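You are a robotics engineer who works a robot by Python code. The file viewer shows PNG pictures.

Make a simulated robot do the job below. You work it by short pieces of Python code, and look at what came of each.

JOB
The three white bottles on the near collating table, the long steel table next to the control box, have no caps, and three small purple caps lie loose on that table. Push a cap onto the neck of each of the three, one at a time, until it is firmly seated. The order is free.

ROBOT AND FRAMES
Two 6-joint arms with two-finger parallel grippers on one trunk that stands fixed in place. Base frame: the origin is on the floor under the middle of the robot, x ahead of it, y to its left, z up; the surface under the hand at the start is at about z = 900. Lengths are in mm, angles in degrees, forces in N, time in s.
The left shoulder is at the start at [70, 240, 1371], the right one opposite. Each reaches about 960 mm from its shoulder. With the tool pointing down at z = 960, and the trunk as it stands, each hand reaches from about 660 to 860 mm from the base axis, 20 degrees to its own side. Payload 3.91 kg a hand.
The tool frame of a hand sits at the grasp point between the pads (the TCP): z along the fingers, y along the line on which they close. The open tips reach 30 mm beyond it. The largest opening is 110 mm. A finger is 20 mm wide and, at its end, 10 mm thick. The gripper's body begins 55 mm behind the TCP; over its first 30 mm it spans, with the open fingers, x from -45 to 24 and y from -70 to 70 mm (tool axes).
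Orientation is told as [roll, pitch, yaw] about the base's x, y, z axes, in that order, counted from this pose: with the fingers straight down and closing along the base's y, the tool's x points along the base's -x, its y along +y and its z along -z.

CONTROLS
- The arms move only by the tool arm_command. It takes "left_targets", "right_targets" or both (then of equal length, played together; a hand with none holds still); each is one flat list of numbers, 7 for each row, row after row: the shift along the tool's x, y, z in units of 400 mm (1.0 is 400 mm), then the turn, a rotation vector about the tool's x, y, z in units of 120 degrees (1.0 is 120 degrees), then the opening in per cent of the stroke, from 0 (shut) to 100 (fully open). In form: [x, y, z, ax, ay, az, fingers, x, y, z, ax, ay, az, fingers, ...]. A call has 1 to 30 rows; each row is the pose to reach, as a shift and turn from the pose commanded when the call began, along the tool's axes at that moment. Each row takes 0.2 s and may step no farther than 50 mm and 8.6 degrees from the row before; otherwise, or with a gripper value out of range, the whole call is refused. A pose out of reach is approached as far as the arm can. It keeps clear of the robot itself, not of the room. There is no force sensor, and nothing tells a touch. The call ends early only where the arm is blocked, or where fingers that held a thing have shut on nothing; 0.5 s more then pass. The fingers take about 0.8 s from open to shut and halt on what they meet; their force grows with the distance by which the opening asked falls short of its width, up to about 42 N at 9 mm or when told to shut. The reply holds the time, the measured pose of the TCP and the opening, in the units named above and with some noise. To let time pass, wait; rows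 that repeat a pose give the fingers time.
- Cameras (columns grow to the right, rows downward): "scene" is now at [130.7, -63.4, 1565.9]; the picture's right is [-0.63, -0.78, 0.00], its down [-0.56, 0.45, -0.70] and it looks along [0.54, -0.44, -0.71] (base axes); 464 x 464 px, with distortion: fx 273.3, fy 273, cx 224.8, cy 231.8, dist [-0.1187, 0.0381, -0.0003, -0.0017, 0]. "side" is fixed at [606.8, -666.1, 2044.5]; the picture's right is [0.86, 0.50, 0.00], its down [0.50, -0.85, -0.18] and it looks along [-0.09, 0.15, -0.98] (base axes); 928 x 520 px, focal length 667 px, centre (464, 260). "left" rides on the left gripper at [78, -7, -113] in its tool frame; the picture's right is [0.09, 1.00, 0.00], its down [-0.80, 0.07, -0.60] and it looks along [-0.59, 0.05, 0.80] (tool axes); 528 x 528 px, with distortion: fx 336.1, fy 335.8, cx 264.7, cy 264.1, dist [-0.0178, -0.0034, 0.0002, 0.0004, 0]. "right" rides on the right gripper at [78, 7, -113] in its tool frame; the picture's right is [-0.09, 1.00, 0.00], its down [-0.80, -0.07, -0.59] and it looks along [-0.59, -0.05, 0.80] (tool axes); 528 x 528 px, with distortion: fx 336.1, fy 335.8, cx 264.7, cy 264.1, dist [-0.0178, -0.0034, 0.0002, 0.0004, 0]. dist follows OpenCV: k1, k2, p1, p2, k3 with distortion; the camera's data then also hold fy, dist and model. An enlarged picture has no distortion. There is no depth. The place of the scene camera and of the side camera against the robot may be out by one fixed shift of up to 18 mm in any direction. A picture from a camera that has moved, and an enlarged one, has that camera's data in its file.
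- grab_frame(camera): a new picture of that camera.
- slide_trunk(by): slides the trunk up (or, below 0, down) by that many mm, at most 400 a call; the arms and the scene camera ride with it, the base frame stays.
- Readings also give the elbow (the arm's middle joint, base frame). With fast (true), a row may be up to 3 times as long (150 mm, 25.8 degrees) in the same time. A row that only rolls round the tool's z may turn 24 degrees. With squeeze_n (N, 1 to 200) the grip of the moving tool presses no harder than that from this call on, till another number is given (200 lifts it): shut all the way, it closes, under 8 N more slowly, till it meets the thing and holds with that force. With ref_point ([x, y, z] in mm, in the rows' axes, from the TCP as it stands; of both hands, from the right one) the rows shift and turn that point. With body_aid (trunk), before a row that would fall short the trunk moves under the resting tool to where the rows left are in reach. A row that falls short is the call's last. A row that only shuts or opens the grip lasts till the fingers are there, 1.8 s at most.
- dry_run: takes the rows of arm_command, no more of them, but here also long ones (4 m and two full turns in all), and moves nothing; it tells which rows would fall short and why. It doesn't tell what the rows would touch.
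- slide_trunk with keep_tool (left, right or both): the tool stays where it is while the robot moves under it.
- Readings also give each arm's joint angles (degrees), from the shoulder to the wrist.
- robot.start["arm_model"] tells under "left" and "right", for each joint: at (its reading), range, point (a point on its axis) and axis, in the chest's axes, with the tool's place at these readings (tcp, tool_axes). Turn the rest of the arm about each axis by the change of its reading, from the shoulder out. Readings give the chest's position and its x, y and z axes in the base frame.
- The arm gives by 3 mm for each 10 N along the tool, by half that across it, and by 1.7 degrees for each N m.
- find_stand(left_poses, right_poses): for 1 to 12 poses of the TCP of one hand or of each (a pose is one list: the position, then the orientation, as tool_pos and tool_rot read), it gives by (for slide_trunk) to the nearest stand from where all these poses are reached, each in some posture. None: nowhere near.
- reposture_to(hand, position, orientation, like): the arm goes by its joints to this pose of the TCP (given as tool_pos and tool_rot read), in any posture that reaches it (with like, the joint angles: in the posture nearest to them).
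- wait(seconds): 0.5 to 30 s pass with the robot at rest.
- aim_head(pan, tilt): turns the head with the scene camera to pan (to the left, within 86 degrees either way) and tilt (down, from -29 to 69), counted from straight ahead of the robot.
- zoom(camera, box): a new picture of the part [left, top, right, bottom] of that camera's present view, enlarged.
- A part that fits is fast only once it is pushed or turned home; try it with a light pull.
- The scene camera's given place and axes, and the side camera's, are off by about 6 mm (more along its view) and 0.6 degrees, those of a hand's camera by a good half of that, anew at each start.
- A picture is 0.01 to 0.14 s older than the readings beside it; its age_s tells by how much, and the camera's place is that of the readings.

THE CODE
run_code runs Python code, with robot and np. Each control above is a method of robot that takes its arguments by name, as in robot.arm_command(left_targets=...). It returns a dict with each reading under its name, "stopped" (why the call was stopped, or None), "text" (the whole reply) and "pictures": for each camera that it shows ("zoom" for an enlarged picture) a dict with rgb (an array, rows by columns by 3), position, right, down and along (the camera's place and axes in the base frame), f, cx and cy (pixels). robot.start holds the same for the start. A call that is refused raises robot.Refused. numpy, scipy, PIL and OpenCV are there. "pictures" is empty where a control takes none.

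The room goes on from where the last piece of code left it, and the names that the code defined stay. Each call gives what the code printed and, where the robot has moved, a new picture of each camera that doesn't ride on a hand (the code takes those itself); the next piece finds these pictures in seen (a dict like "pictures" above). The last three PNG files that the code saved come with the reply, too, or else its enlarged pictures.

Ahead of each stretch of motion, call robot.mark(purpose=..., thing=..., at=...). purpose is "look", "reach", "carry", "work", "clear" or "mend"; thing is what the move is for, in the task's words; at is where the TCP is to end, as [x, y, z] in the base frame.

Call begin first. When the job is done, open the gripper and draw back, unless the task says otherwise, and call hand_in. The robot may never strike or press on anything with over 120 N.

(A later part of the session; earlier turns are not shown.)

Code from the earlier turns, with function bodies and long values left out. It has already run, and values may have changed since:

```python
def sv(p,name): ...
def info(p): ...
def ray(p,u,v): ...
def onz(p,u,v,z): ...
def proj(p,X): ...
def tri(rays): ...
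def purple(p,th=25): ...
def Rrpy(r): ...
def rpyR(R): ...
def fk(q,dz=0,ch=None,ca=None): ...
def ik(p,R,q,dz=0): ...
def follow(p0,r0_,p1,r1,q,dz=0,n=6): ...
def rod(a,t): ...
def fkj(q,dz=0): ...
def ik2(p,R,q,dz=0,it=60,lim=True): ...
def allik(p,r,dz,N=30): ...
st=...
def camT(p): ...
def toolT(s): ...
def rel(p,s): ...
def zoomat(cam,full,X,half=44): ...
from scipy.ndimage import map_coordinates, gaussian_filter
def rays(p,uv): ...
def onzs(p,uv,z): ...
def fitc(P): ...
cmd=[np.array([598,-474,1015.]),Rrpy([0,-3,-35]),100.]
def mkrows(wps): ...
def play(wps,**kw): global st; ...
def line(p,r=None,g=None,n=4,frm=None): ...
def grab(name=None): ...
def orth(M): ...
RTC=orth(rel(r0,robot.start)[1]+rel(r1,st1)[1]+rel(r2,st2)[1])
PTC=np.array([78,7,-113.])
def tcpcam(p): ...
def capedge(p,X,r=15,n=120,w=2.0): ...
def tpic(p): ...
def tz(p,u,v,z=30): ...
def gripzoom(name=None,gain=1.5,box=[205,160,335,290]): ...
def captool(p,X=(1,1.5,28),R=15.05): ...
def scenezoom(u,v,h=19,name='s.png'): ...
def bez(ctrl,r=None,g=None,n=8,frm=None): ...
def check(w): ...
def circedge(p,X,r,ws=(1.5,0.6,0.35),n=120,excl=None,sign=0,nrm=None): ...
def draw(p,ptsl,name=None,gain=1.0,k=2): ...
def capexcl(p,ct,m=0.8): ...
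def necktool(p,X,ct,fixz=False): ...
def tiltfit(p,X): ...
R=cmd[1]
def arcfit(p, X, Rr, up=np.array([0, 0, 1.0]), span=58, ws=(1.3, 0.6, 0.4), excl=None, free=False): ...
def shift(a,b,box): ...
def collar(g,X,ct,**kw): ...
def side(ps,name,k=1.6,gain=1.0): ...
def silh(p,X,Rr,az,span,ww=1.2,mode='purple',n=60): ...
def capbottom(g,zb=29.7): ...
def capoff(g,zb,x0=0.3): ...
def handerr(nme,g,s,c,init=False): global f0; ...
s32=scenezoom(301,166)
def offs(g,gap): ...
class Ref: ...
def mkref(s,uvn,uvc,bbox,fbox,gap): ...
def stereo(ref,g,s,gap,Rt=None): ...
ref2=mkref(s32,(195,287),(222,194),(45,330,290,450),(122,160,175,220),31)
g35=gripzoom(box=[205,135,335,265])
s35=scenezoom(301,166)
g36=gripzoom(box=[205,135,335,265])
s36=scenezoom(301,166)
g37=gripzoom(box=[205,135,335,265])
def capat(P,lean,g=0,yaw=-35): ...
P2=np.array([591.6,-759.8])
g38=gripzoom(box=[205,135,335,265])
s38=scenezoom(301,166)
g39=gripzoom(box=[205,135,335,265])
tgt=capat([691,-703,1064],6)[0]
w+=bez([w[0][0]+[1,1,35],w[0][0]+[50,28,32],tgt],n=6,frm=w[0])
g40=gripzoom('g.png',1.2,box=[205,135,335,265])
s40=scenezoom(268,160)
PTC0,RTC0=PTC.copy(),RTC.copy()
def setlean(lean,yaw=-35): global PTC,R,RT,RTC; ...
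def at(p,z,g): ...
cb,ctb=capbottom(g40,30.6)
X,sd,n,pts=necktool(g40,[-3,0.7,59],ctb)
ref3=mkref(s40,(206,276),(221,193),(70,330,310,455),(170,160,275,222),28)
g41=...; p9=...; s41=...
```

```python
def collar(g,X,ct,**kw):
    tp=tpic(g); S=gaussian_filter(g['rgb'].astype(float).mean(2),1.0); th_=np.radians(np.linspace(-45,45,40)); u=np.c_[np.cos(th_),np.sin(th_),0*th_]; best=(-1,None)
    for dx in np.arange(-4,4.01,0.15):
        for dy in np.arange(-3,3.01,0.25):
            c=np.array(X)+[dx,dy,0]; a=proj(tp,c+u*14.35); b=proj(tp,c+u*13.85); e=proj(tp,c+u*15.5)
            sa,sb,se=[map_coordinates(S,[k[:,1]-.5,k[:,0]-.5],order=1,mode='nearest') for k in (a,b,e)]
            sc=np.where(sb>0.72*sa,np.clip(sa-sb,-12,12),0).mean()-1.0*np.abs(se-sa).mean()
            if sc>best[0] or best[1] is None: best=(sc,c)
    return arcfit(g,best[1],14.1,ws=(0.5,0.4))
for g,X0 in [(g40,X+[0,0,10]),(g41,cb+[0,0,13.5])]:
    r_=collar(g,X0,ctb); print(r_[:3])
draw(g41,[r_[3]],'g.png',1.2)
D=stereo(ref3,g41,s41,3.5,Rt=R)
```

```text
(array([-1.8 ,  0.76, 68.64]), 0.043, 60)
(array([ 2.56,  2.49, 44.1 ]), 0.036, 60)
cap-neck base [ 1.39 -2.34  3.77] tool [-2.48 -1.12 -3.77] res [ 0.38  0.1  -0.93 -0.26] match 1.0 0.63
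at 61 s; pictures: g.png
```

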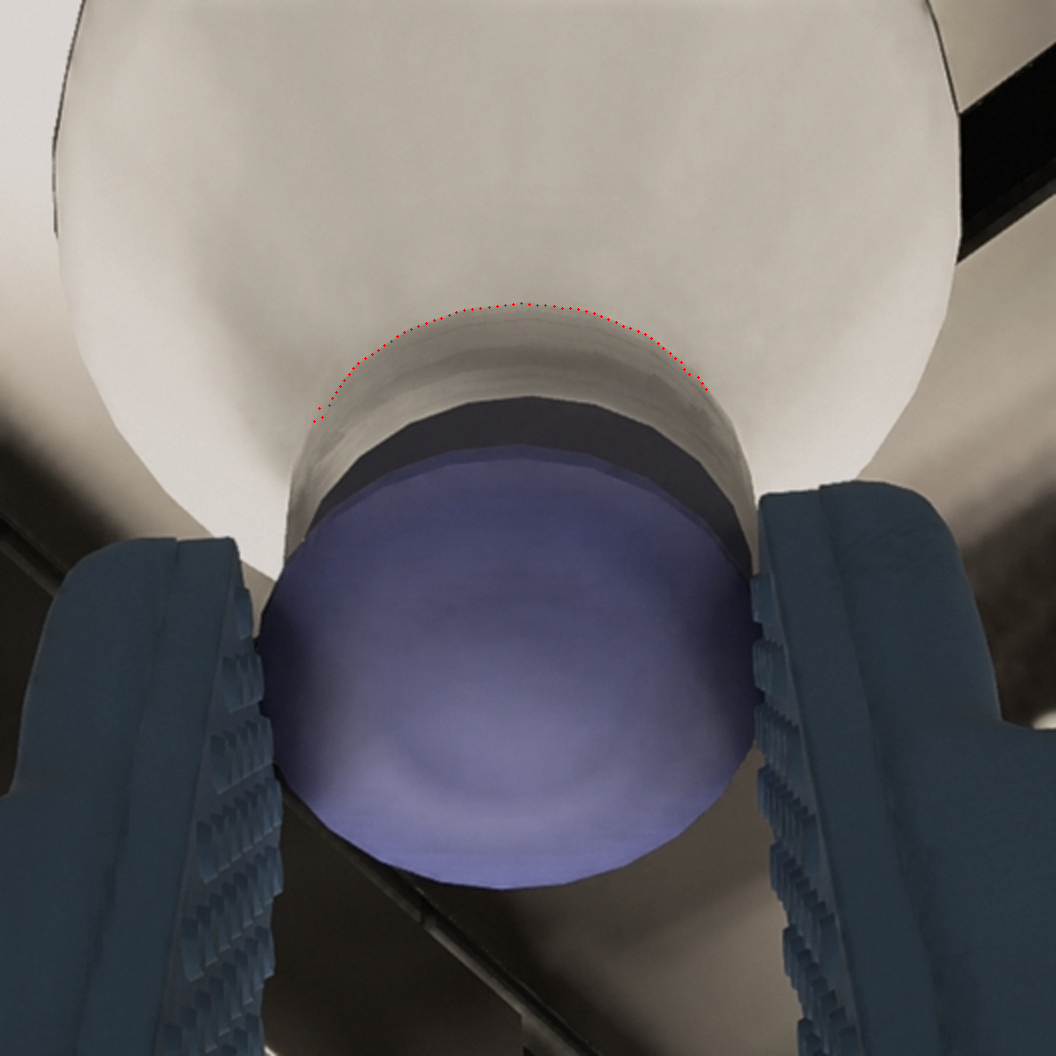

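```python
p9=p9-np.r_[D[:2],0]*0.75
play([at(p9,1067.5,0),at(p9,1066.5,0)])
g42=gripzoom('g.png',1.2,box=[205,135,335,265]); s42=scenezoom(268,160); D=stereo(ref3,g42,s42,1.5,Rt=R)
if np.linalg.norm(D[:2])>0.6:
    p9=p9-np.r_[D[:2],0]*0.8
    play([at(p9,1066.2,0),at(p9,1065.8,0)])
    g42=gripzoom('g.png',1.2,box=[205,135,335,265]); s42=scenezoom(268,160); D=stereo(ref3,g42,s42,1.0,Rt=R)
print(st['chest axes'][2])
```

```text
t 61.2 cmd [ 688.57 -701.12 1066.5 ] [ -0.  -6. -35.] meas [687.1, -701.6, 1065.7] [0.2, -6.1, -35.0] open 28.1 stopped None 
  q [62.0, 37.8, 0.0, 29.8, 16.7, -90.4, 2.7] chest [5.4, -3.7, 1369.0] left [724.2, 239.0, 961.4]
cap-neck base [ 0.35 -0.39  2.48] tool [-0.51 -0.12 -2.48] res [ 0.28  0.07 -0.69 -0.19] match 0.95 0.54
[0.0039, -0.0015, 1.0]
at 61 s; pictures: scene, side, g.png, s.png
```

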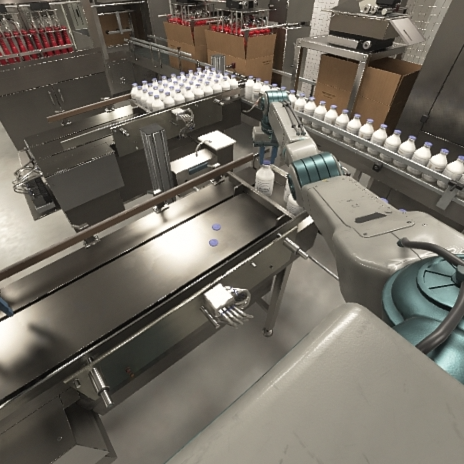

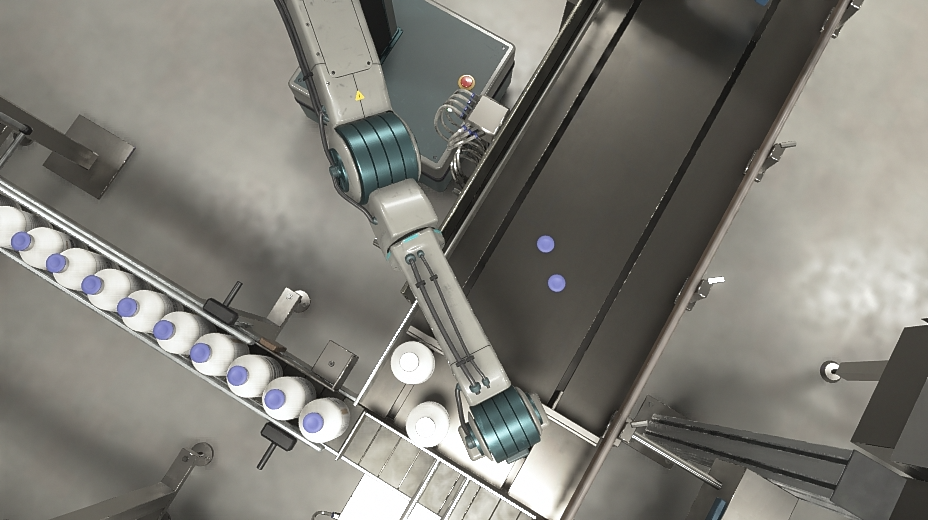

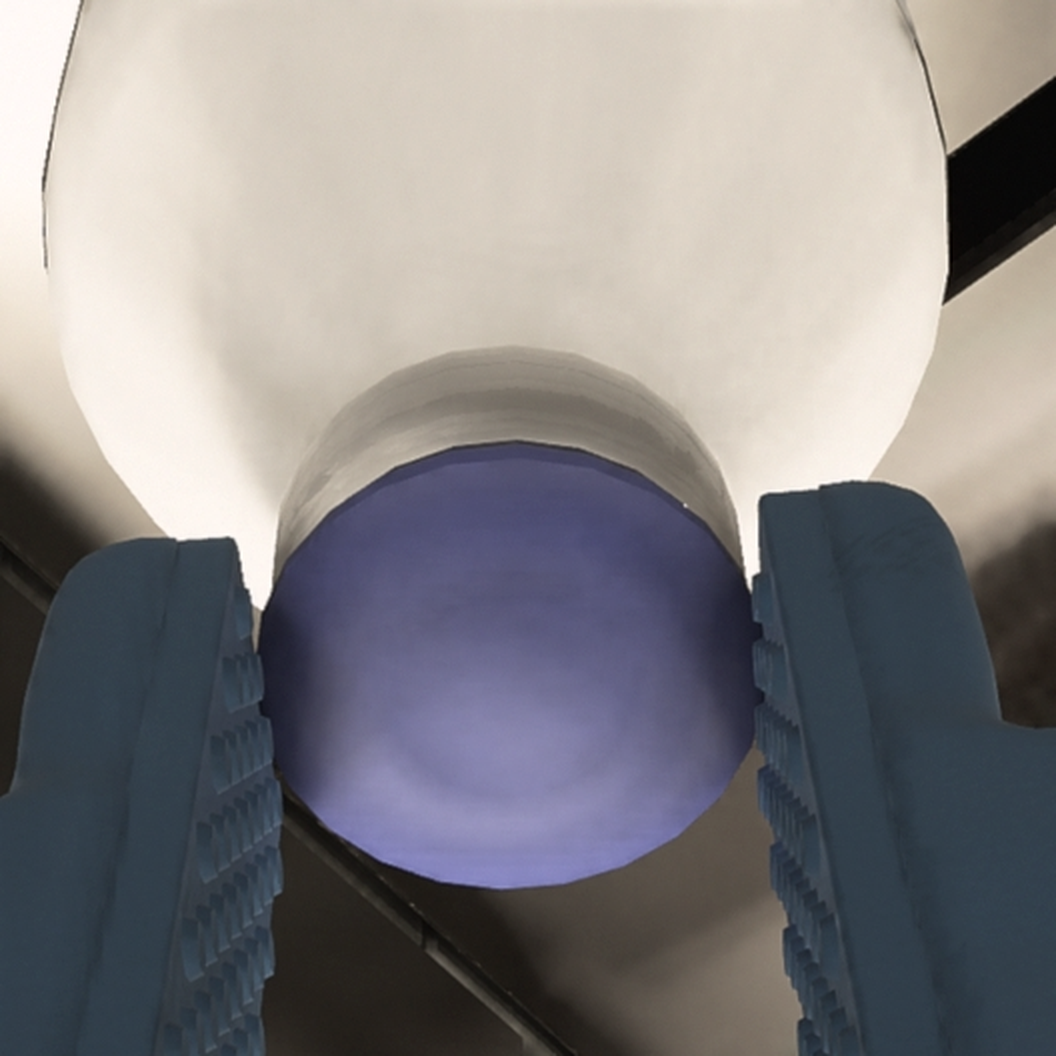

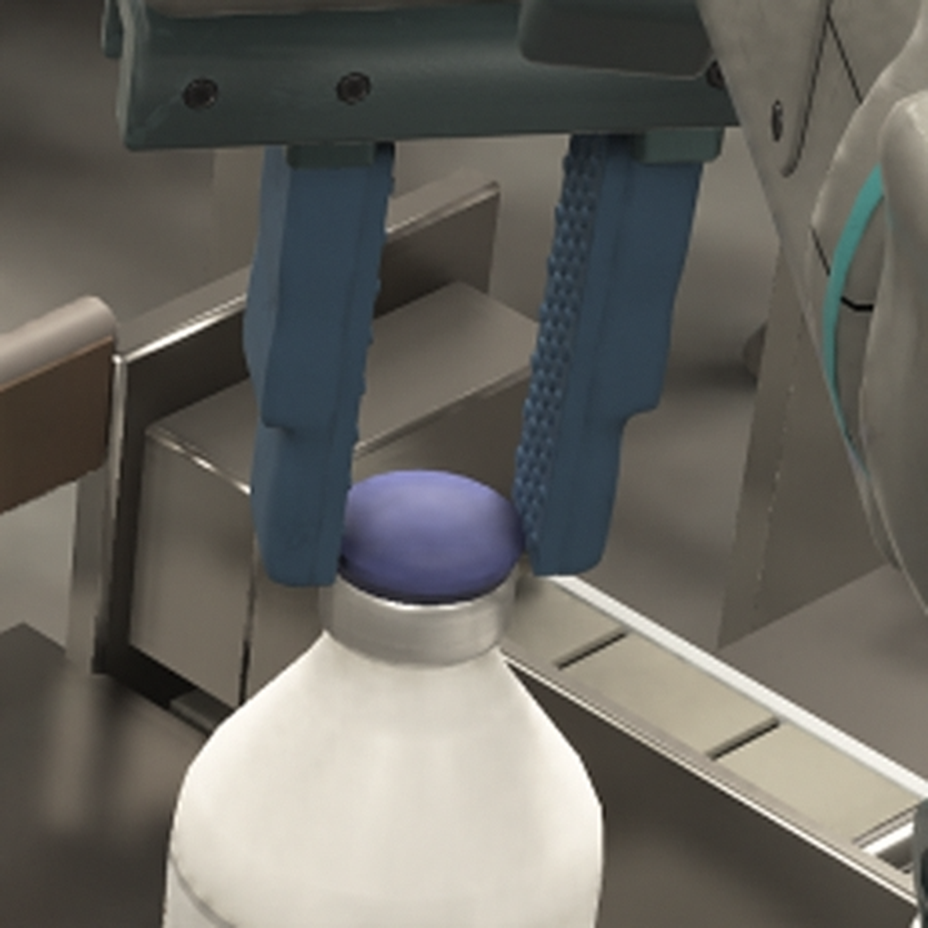

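```python
for b in [(150,300,260,345),(70,360,130,455),(265,360,310,455),(0,140,120,350)]: print(b,shift(s40,s41,b),shift(s40,s42,b))
zz=robot.zoom(camera='scene',box=[244,155,284,195])['pictures']['zoom']; side([zz],'s.png',2)
```

```text
(150, 300, 260, 345) [0.05 0.38 0.93] [3.87 2.17 0.92]
(70, 360, 130, 455) [-0.1   0.04  1.  ] [3.48 1.85 0.99]
(265, 360, 310, 455) [-0.18 -0.04  1.  ] [3.75 1.89 1.  ]
(0, 140, 120, 350) [-0.07  0.07  1.  ] [ 0.06 -0.05  0.99]
at 61 s; pictures: s.png
```

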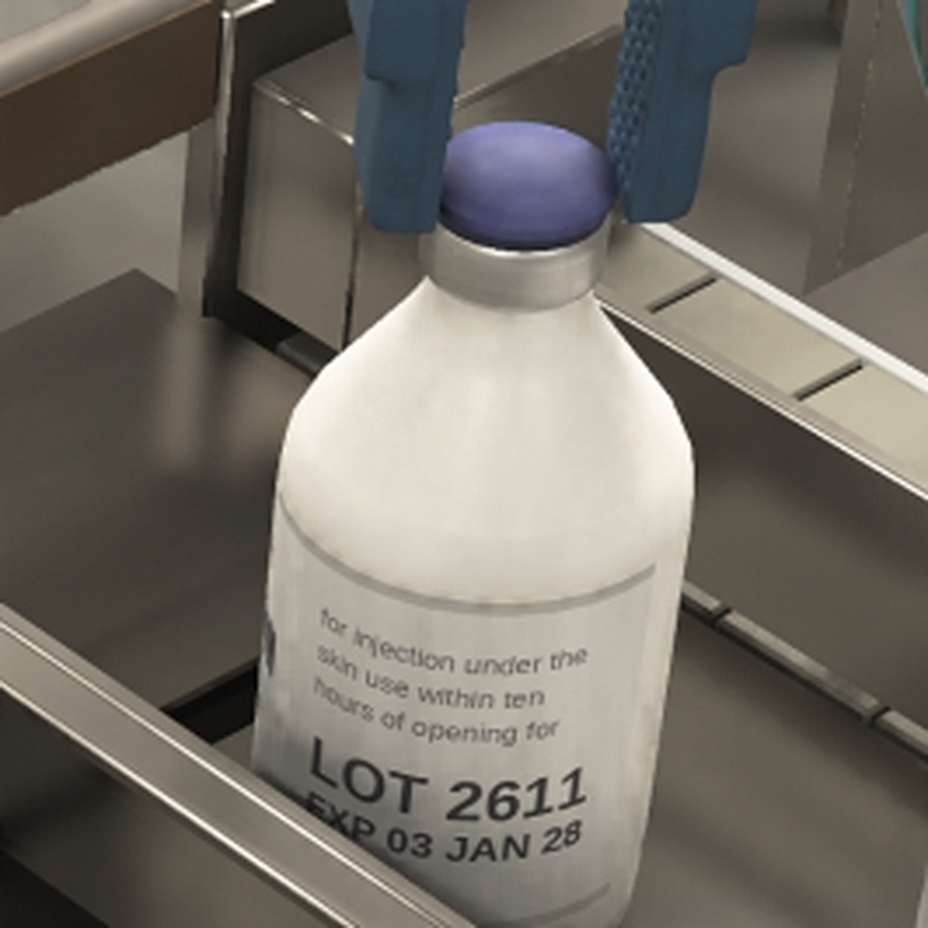

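```python
robot.mark(purpose='work',thing='press the first purple cap home on the third bottle',at=[float(p9[0]),float(p9[1]),1053.5])
play([at(p9+R@np.array([-0.5,0.3,0])*f,z,0) for z,f in ((1064.5,.3),(1062,.5),(1059,.7),(1056,.9),(1053.5,1),(1053.5,1))])
g43=gripzoom(box=[205,135,335,265]); s43=scenezoom(268,160); stereo(ref3,g43,s43,0,Rt=R); print(st['chest axes'][2],captool(g43))
side([g42,g43],'g.png',1.8,1.2); side([s42,s43],'s.png',2)
```

```text
t 62.5 cmd [ 689.15 -701.16 1053.5 ] [ -0.  -6. -35.] meas [687.5, -701.5, 1063.9] [0.1, -6.8, -35.0] open 28.3 stopped None 
  q [62.4, 37.6, 0.0, 28.3, 16.5, -88.7, 2.3] chest [2.4, 0.3, 1370.2] left [723.0, 240.8, 960.5]
cap-neck base [ 0.4  -0.43  0.11] tool [-0.57 -0.12 -0.11] res [ 0.69  0.18 -1.71 -0.49] match 0.94 0.57
[0.0019, 0.001, 1.0] (array([ 2.03,  1.59, 26.4 ]), np.float64(0.12985879560913394), np.int64(91))
at 63 s; pictures: scene, side, g.png, s.png
```

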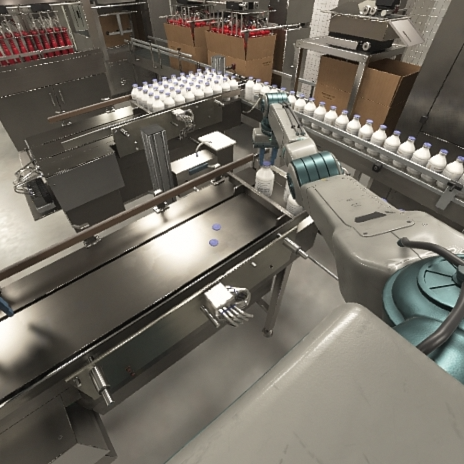

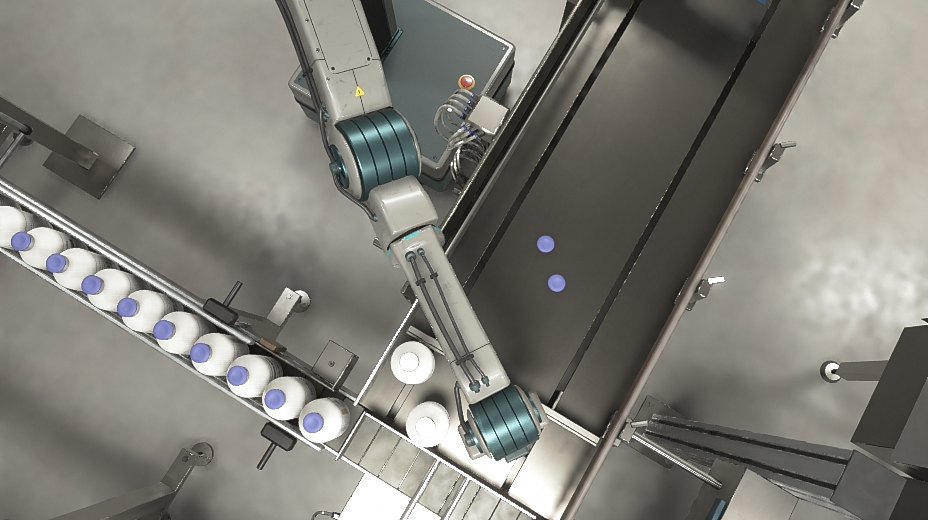

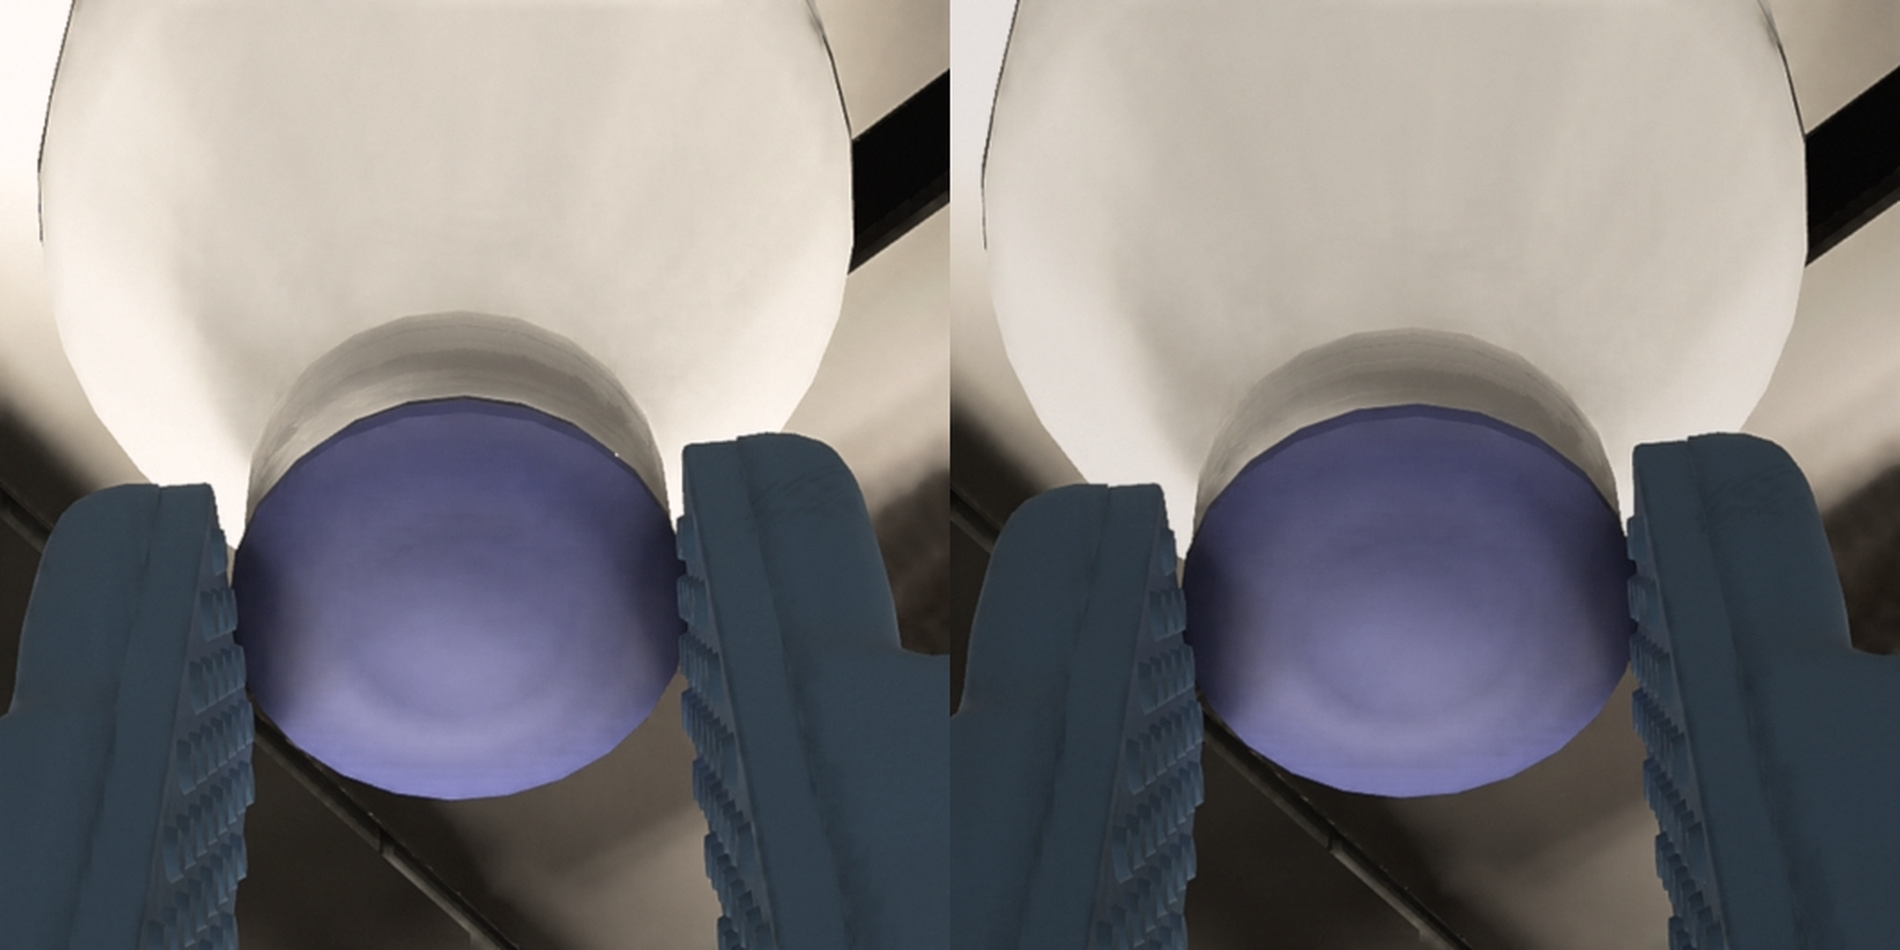

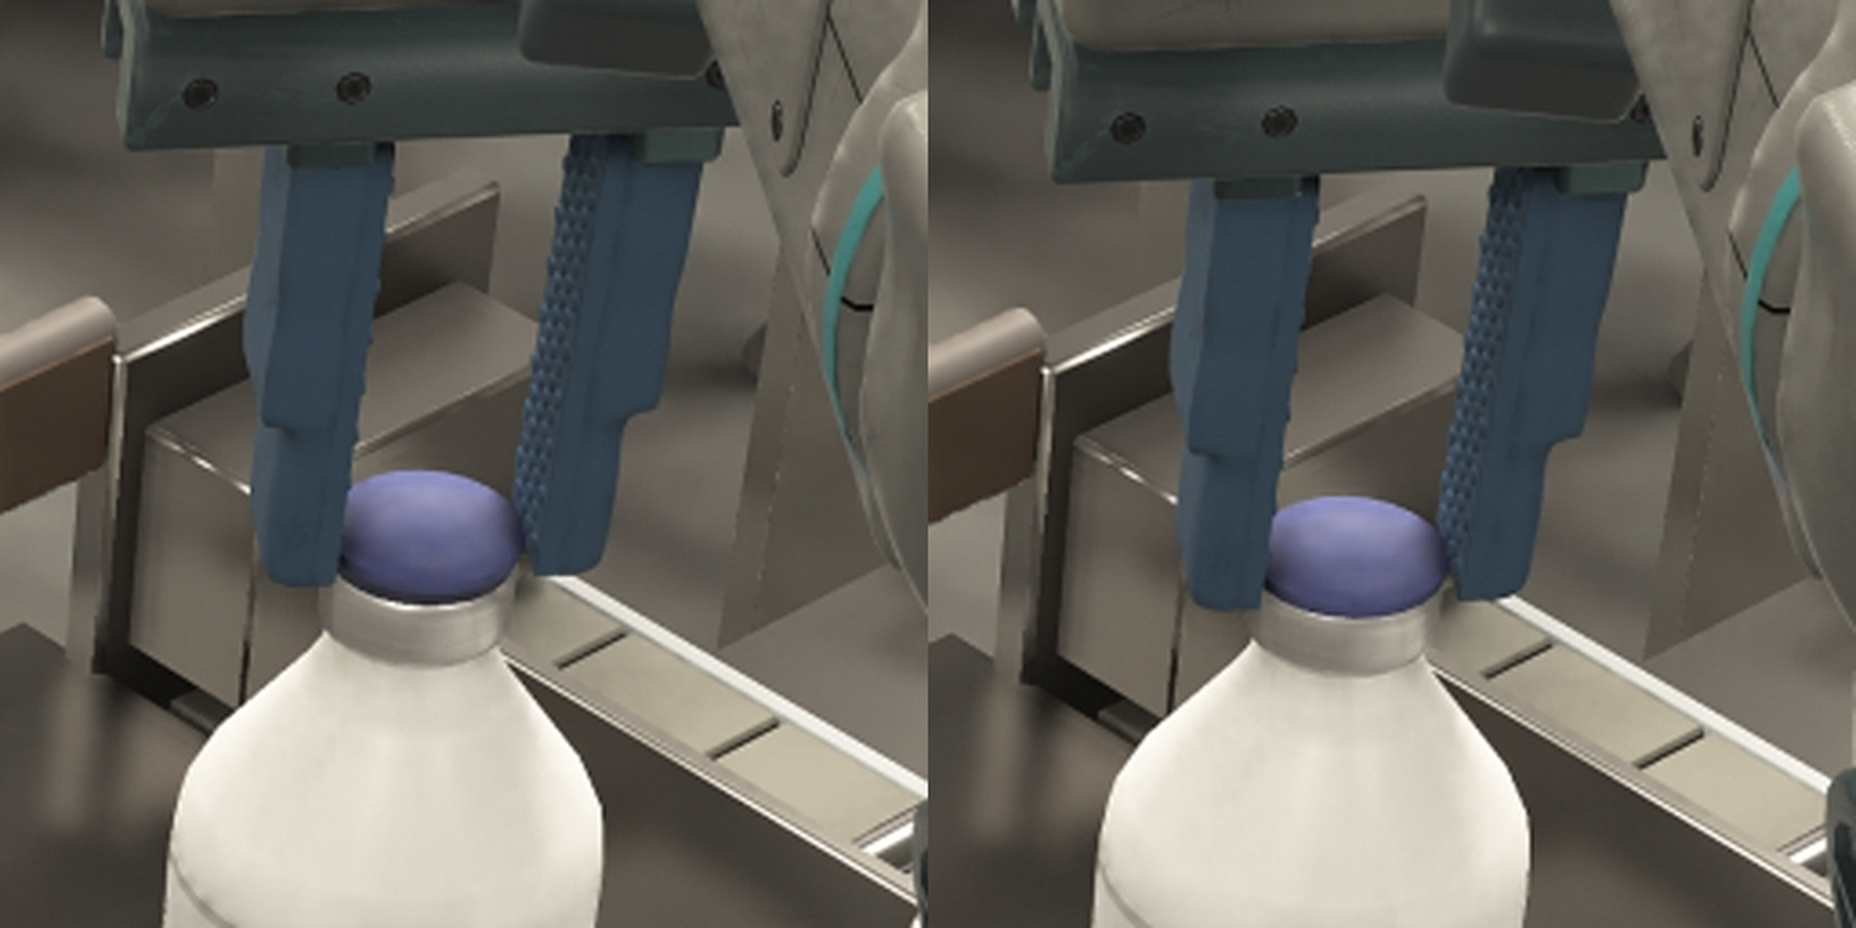

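```python
robot.mark(purpose='work',thing='check the first purple cap with a light pull',at=[float(p9[0]),float(p9[1]),1067.5])
p9=p9+R@np.array([-0.2,0.2,0])
play([at(p9,z,0) for z in (1058,1062,1064.5,1066,1067.5)],squeeze_n=12)
g44=gripzoom(box=[205,135,335,265]); s44=scenezoom(268,160); stereo(ref3,g44,s44,0,Rt=R); print(st['chest axes'][2],captool(g44))
for b in [(70,360,130,455),(265,360,310,455),(0,140,120,350)]: print(b,shift(s42,s44,b))
side([g43,g44],'g.png',1.8,1.2); side([s42,s44],'s.png',2)
```

```text
t 64.1 cmd [ 688.85 -701.07 1067.5 ] [ -0.  -6. -35.] meas [687.3, -702.3, 1066.7] [0.2, -5.6, -35.0] open 28.5 stopped None 
  q [62.3, 37.8, 0.0, 29.4, 16.7, -90.6, 2.5] chest [5.6, -2.4, 1369.7] left [724.3, 239.4, 960.7]
cap-neck base [ 0.38 -0.44 -0.04] tool [-0.56 -0.14  0.04] res [ 0.71  0.19 -1.77 -0.51] match 0.76 0.62
[0.0043, -0.0018, 1.0] (array([ 2.65,  1.59, 25.42]), np.float64(0.15452334318758262), np.int64(84))
(70, 360, 130, 455) [ 3.81 -4.49  0.95]
(265, 360, 310, 455) [ 4.39 -4.52  0.91]
(0, 140, 120, 350) [-0.36 -0.89  0.99]
at 64 s; pictures: scene, side, g.png, s.png
```

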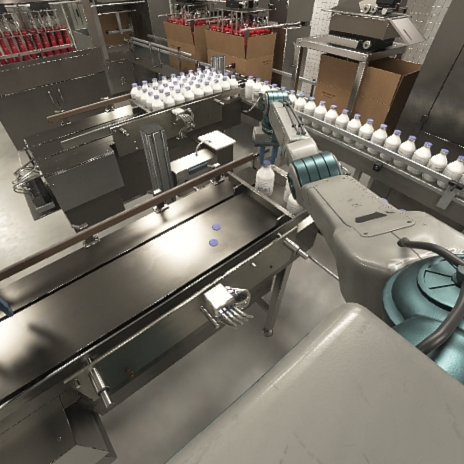

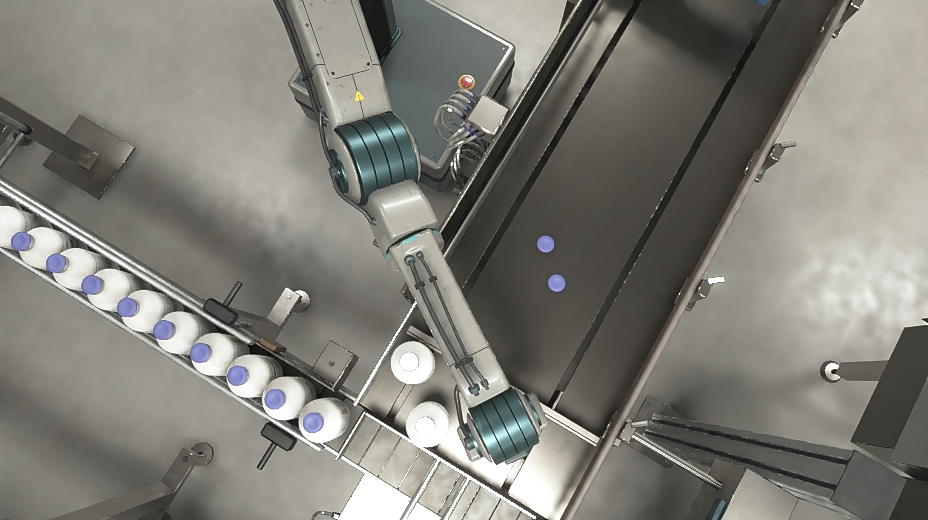

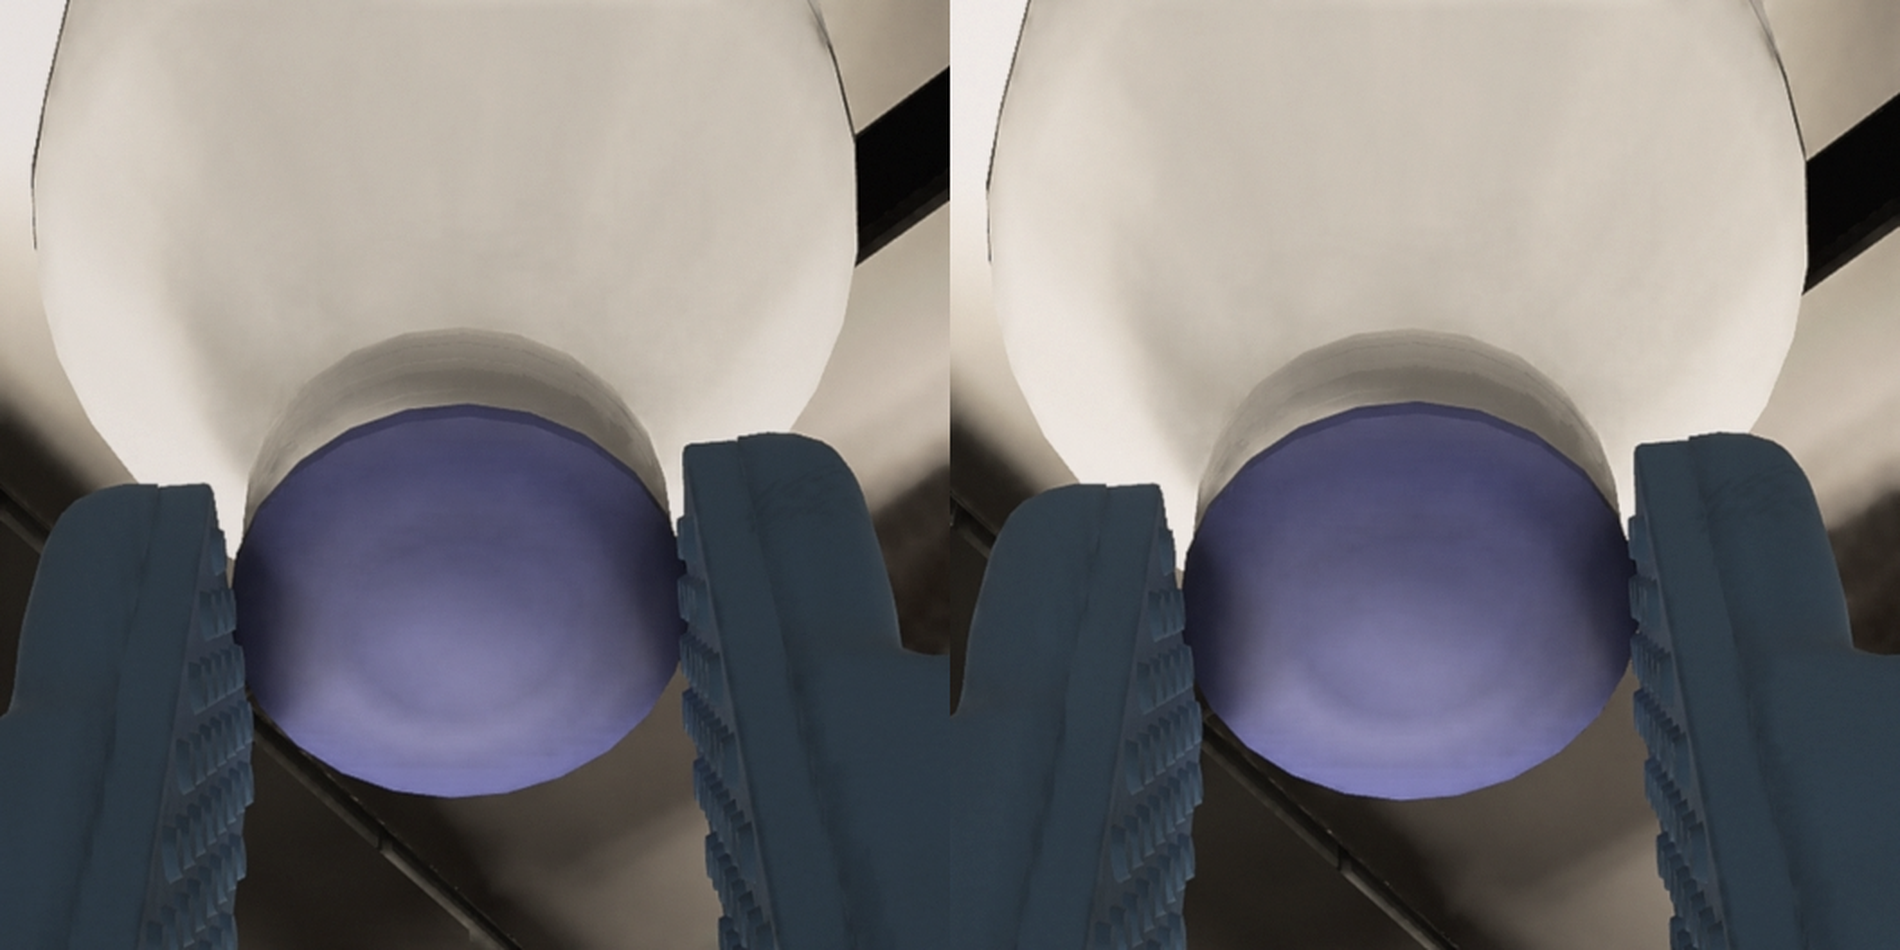

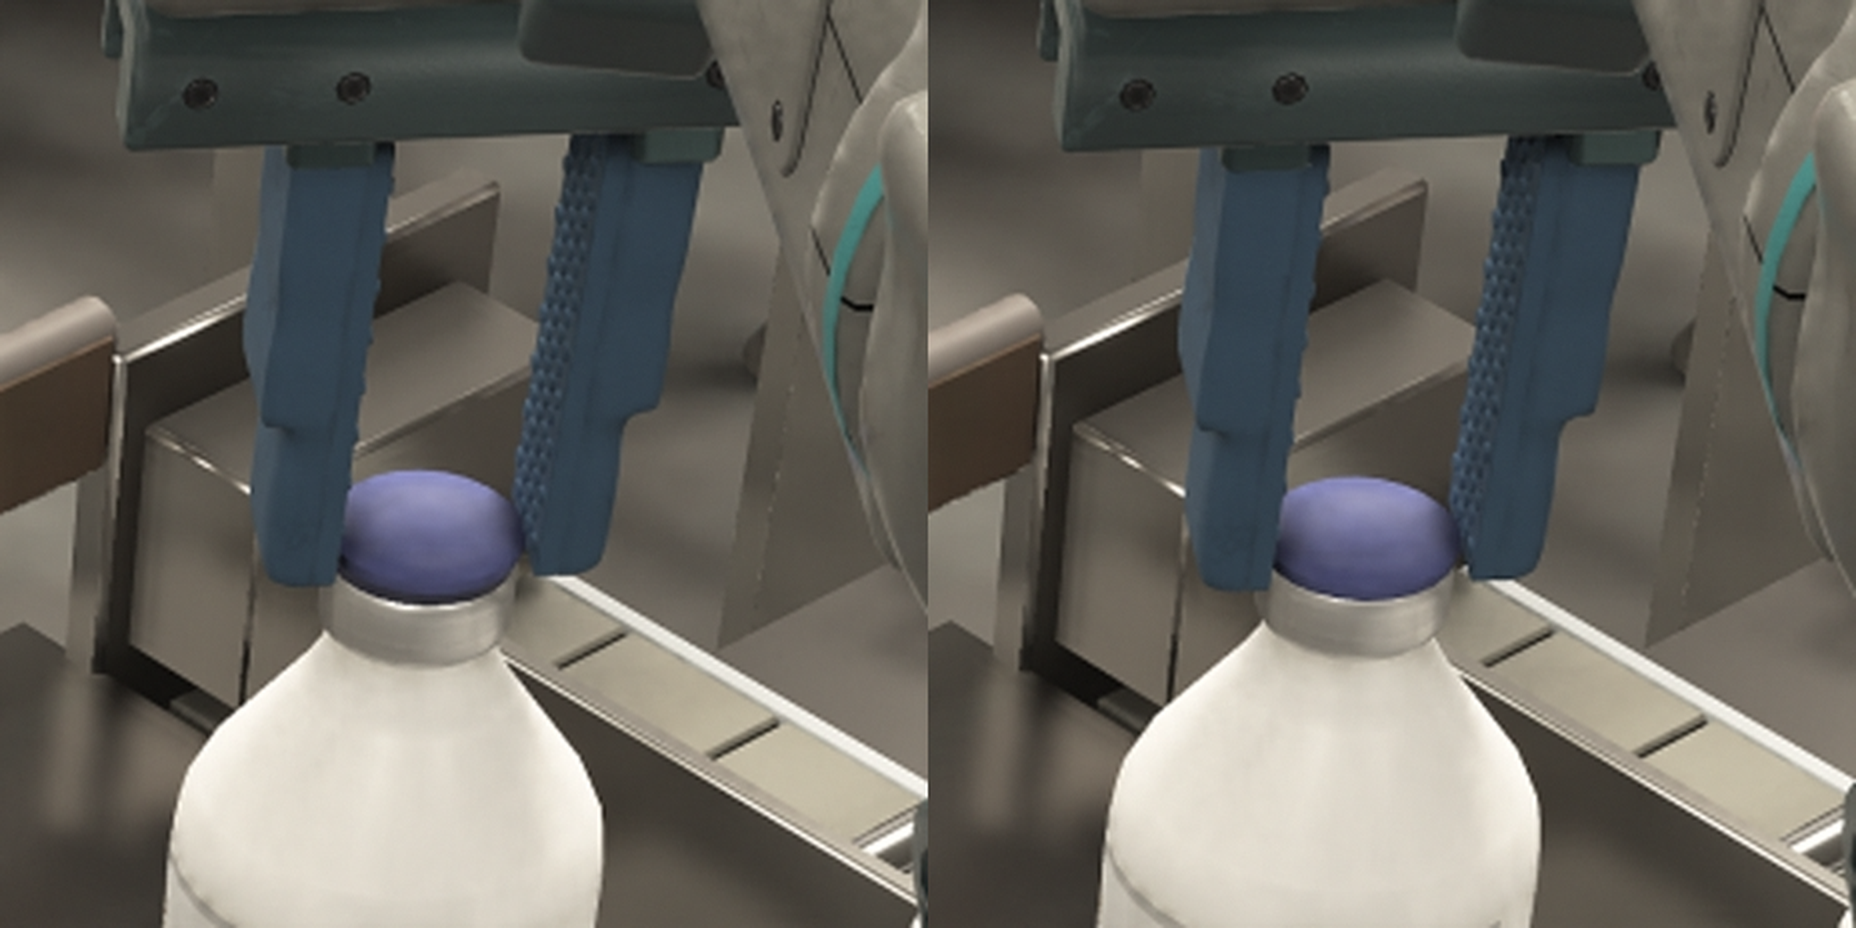

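```python
def seat(ref,g,s,cb0):
    Xc0=silh(ref.s,ref.N+[0,0,-10],14.1,ref.az,50,ww=1.5)[0]
    b=shift(ref.s,s,ref.bbox)[:2]; X0=onz(s,*(proj(ref.s,Xc0)[0]+b),Xc0[2])
    Xs,e1,_,pa=silh(s,X0,14.1,ref.az,50,ww=1.2); Xt,e2,fr,pb=silh(s,Xs+[0,0,10],15.1,ref.az+10,45,ww=2)
    ds=R.T@(Xt-Xs); vs=R.T@((ref.N-s['position'])/abs(ref.N[2]-s['position'][2]))
    Xh=silh(tpic(g),cb0,15.1,0,70)[0]; dh=(Xh-collar(g,Xh+[0,0,10],Xh)[0])[:2]; vh=(Xh+[13,0,0]-PTC)/(Xh[2]-PTC[2])
    x=np.linalg.lstsq(np.array([[1,0,vs[0]],[0,1,vs[1]],[1,0,vh[0]],[0,1,vh[1]]]),np.r_[ds[:2],dh],rcond=None)[0]
    print('scene',ds[:2],'hand',dh,'dx,dy,h',x,'h if centred',round(ds[:2]@vs[:2]/(vs[:2]@vs[:2]),2))
for g,s in [(g43,s43),(g44,s44)]: seat(ref3,g,s,cb)
setlean(0)
for g,s in [(g35,s35),(g36,s36)]: seat(ref2,g,s,np.array([0.34,1.46,30.5]))
setlean(6)
```

```text
scene [-0.86  0.48] hand [-0.89  0.01] dx,dy,h [-1.07  0.21 -0.17] h if centred 0.43
scene [-0.97  0.25] hand [-0.67  0.01] dx,dy,h [-0.61  0.17  0.19] h if centred 0.53
scene [0.22 0.7 ] hand [0.33 0.33] dx,dy,h [ 0.22  0.49 -0.06] h if centred -0.28
scene [-0.25  0.48] hand [0.26 0.16] dx,dy,h [0.25 0.4  0.25] h if centred 0.03
at 64 s; pictures: none, as the robot has not moved
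```

```python
robot.mark(purpose='work',thing='set the third bottle down and press the first purple cap fully home',at=[float(p9[0]),float(p9[1]),1048.0])
play([at(p9+R@np.array([-0.8,0,0])*f,z,0) for z,f in ((1064,.1),(1060,.3),(1055.5,.55),(1051,.8),(1048,1),(1048,1))],squeeze_n=30)
g45=gripzoom(box=[205,135,335,265]); s45=scenezoom(268,160); stereo(ref3,g45,s45,0,Rt=R); seat(ref3,g45,s45,cb); print(st['chest axes'][2],captool(g45))
side([g43,g45],'g.png',1.8,1.2); side([s43,s45],'s.png',2)
```

```text
t 65.3 cmd [ 689.5  -701.53 1048.  ] [ -0.  -6. -35.] meas [688.6, -700.9, 1063.5] [0.1, -7.3, -35.2] open 28.3 stopped None 
  q [62.4, 37.6, 0.0, 28.0, 16.4, -88.0, 2.3] chest [1.8, 2.2, 1369.6] left [722.9, 241.5, 961.3]
cap-neck base [ 0.15 -0.21  0.5 ] tool [-0.24 -0.08 -0.5 ] res [ 0.67  0.18 -1.64 -0.47] match 0.85 0.55
scene [-1.    0.25] hand [-0.97  0.03] dx,dy,h [-1.03  0.14 -0.04] h if centred 0.55
[0.001, 0.0016, 1.0] (array([ 1.56,  1.51, 26.9 ]), np.float64(0.11334226050112862), np.int64(91))
at 65 s; pictures: scene, side, g.png, s.png
```

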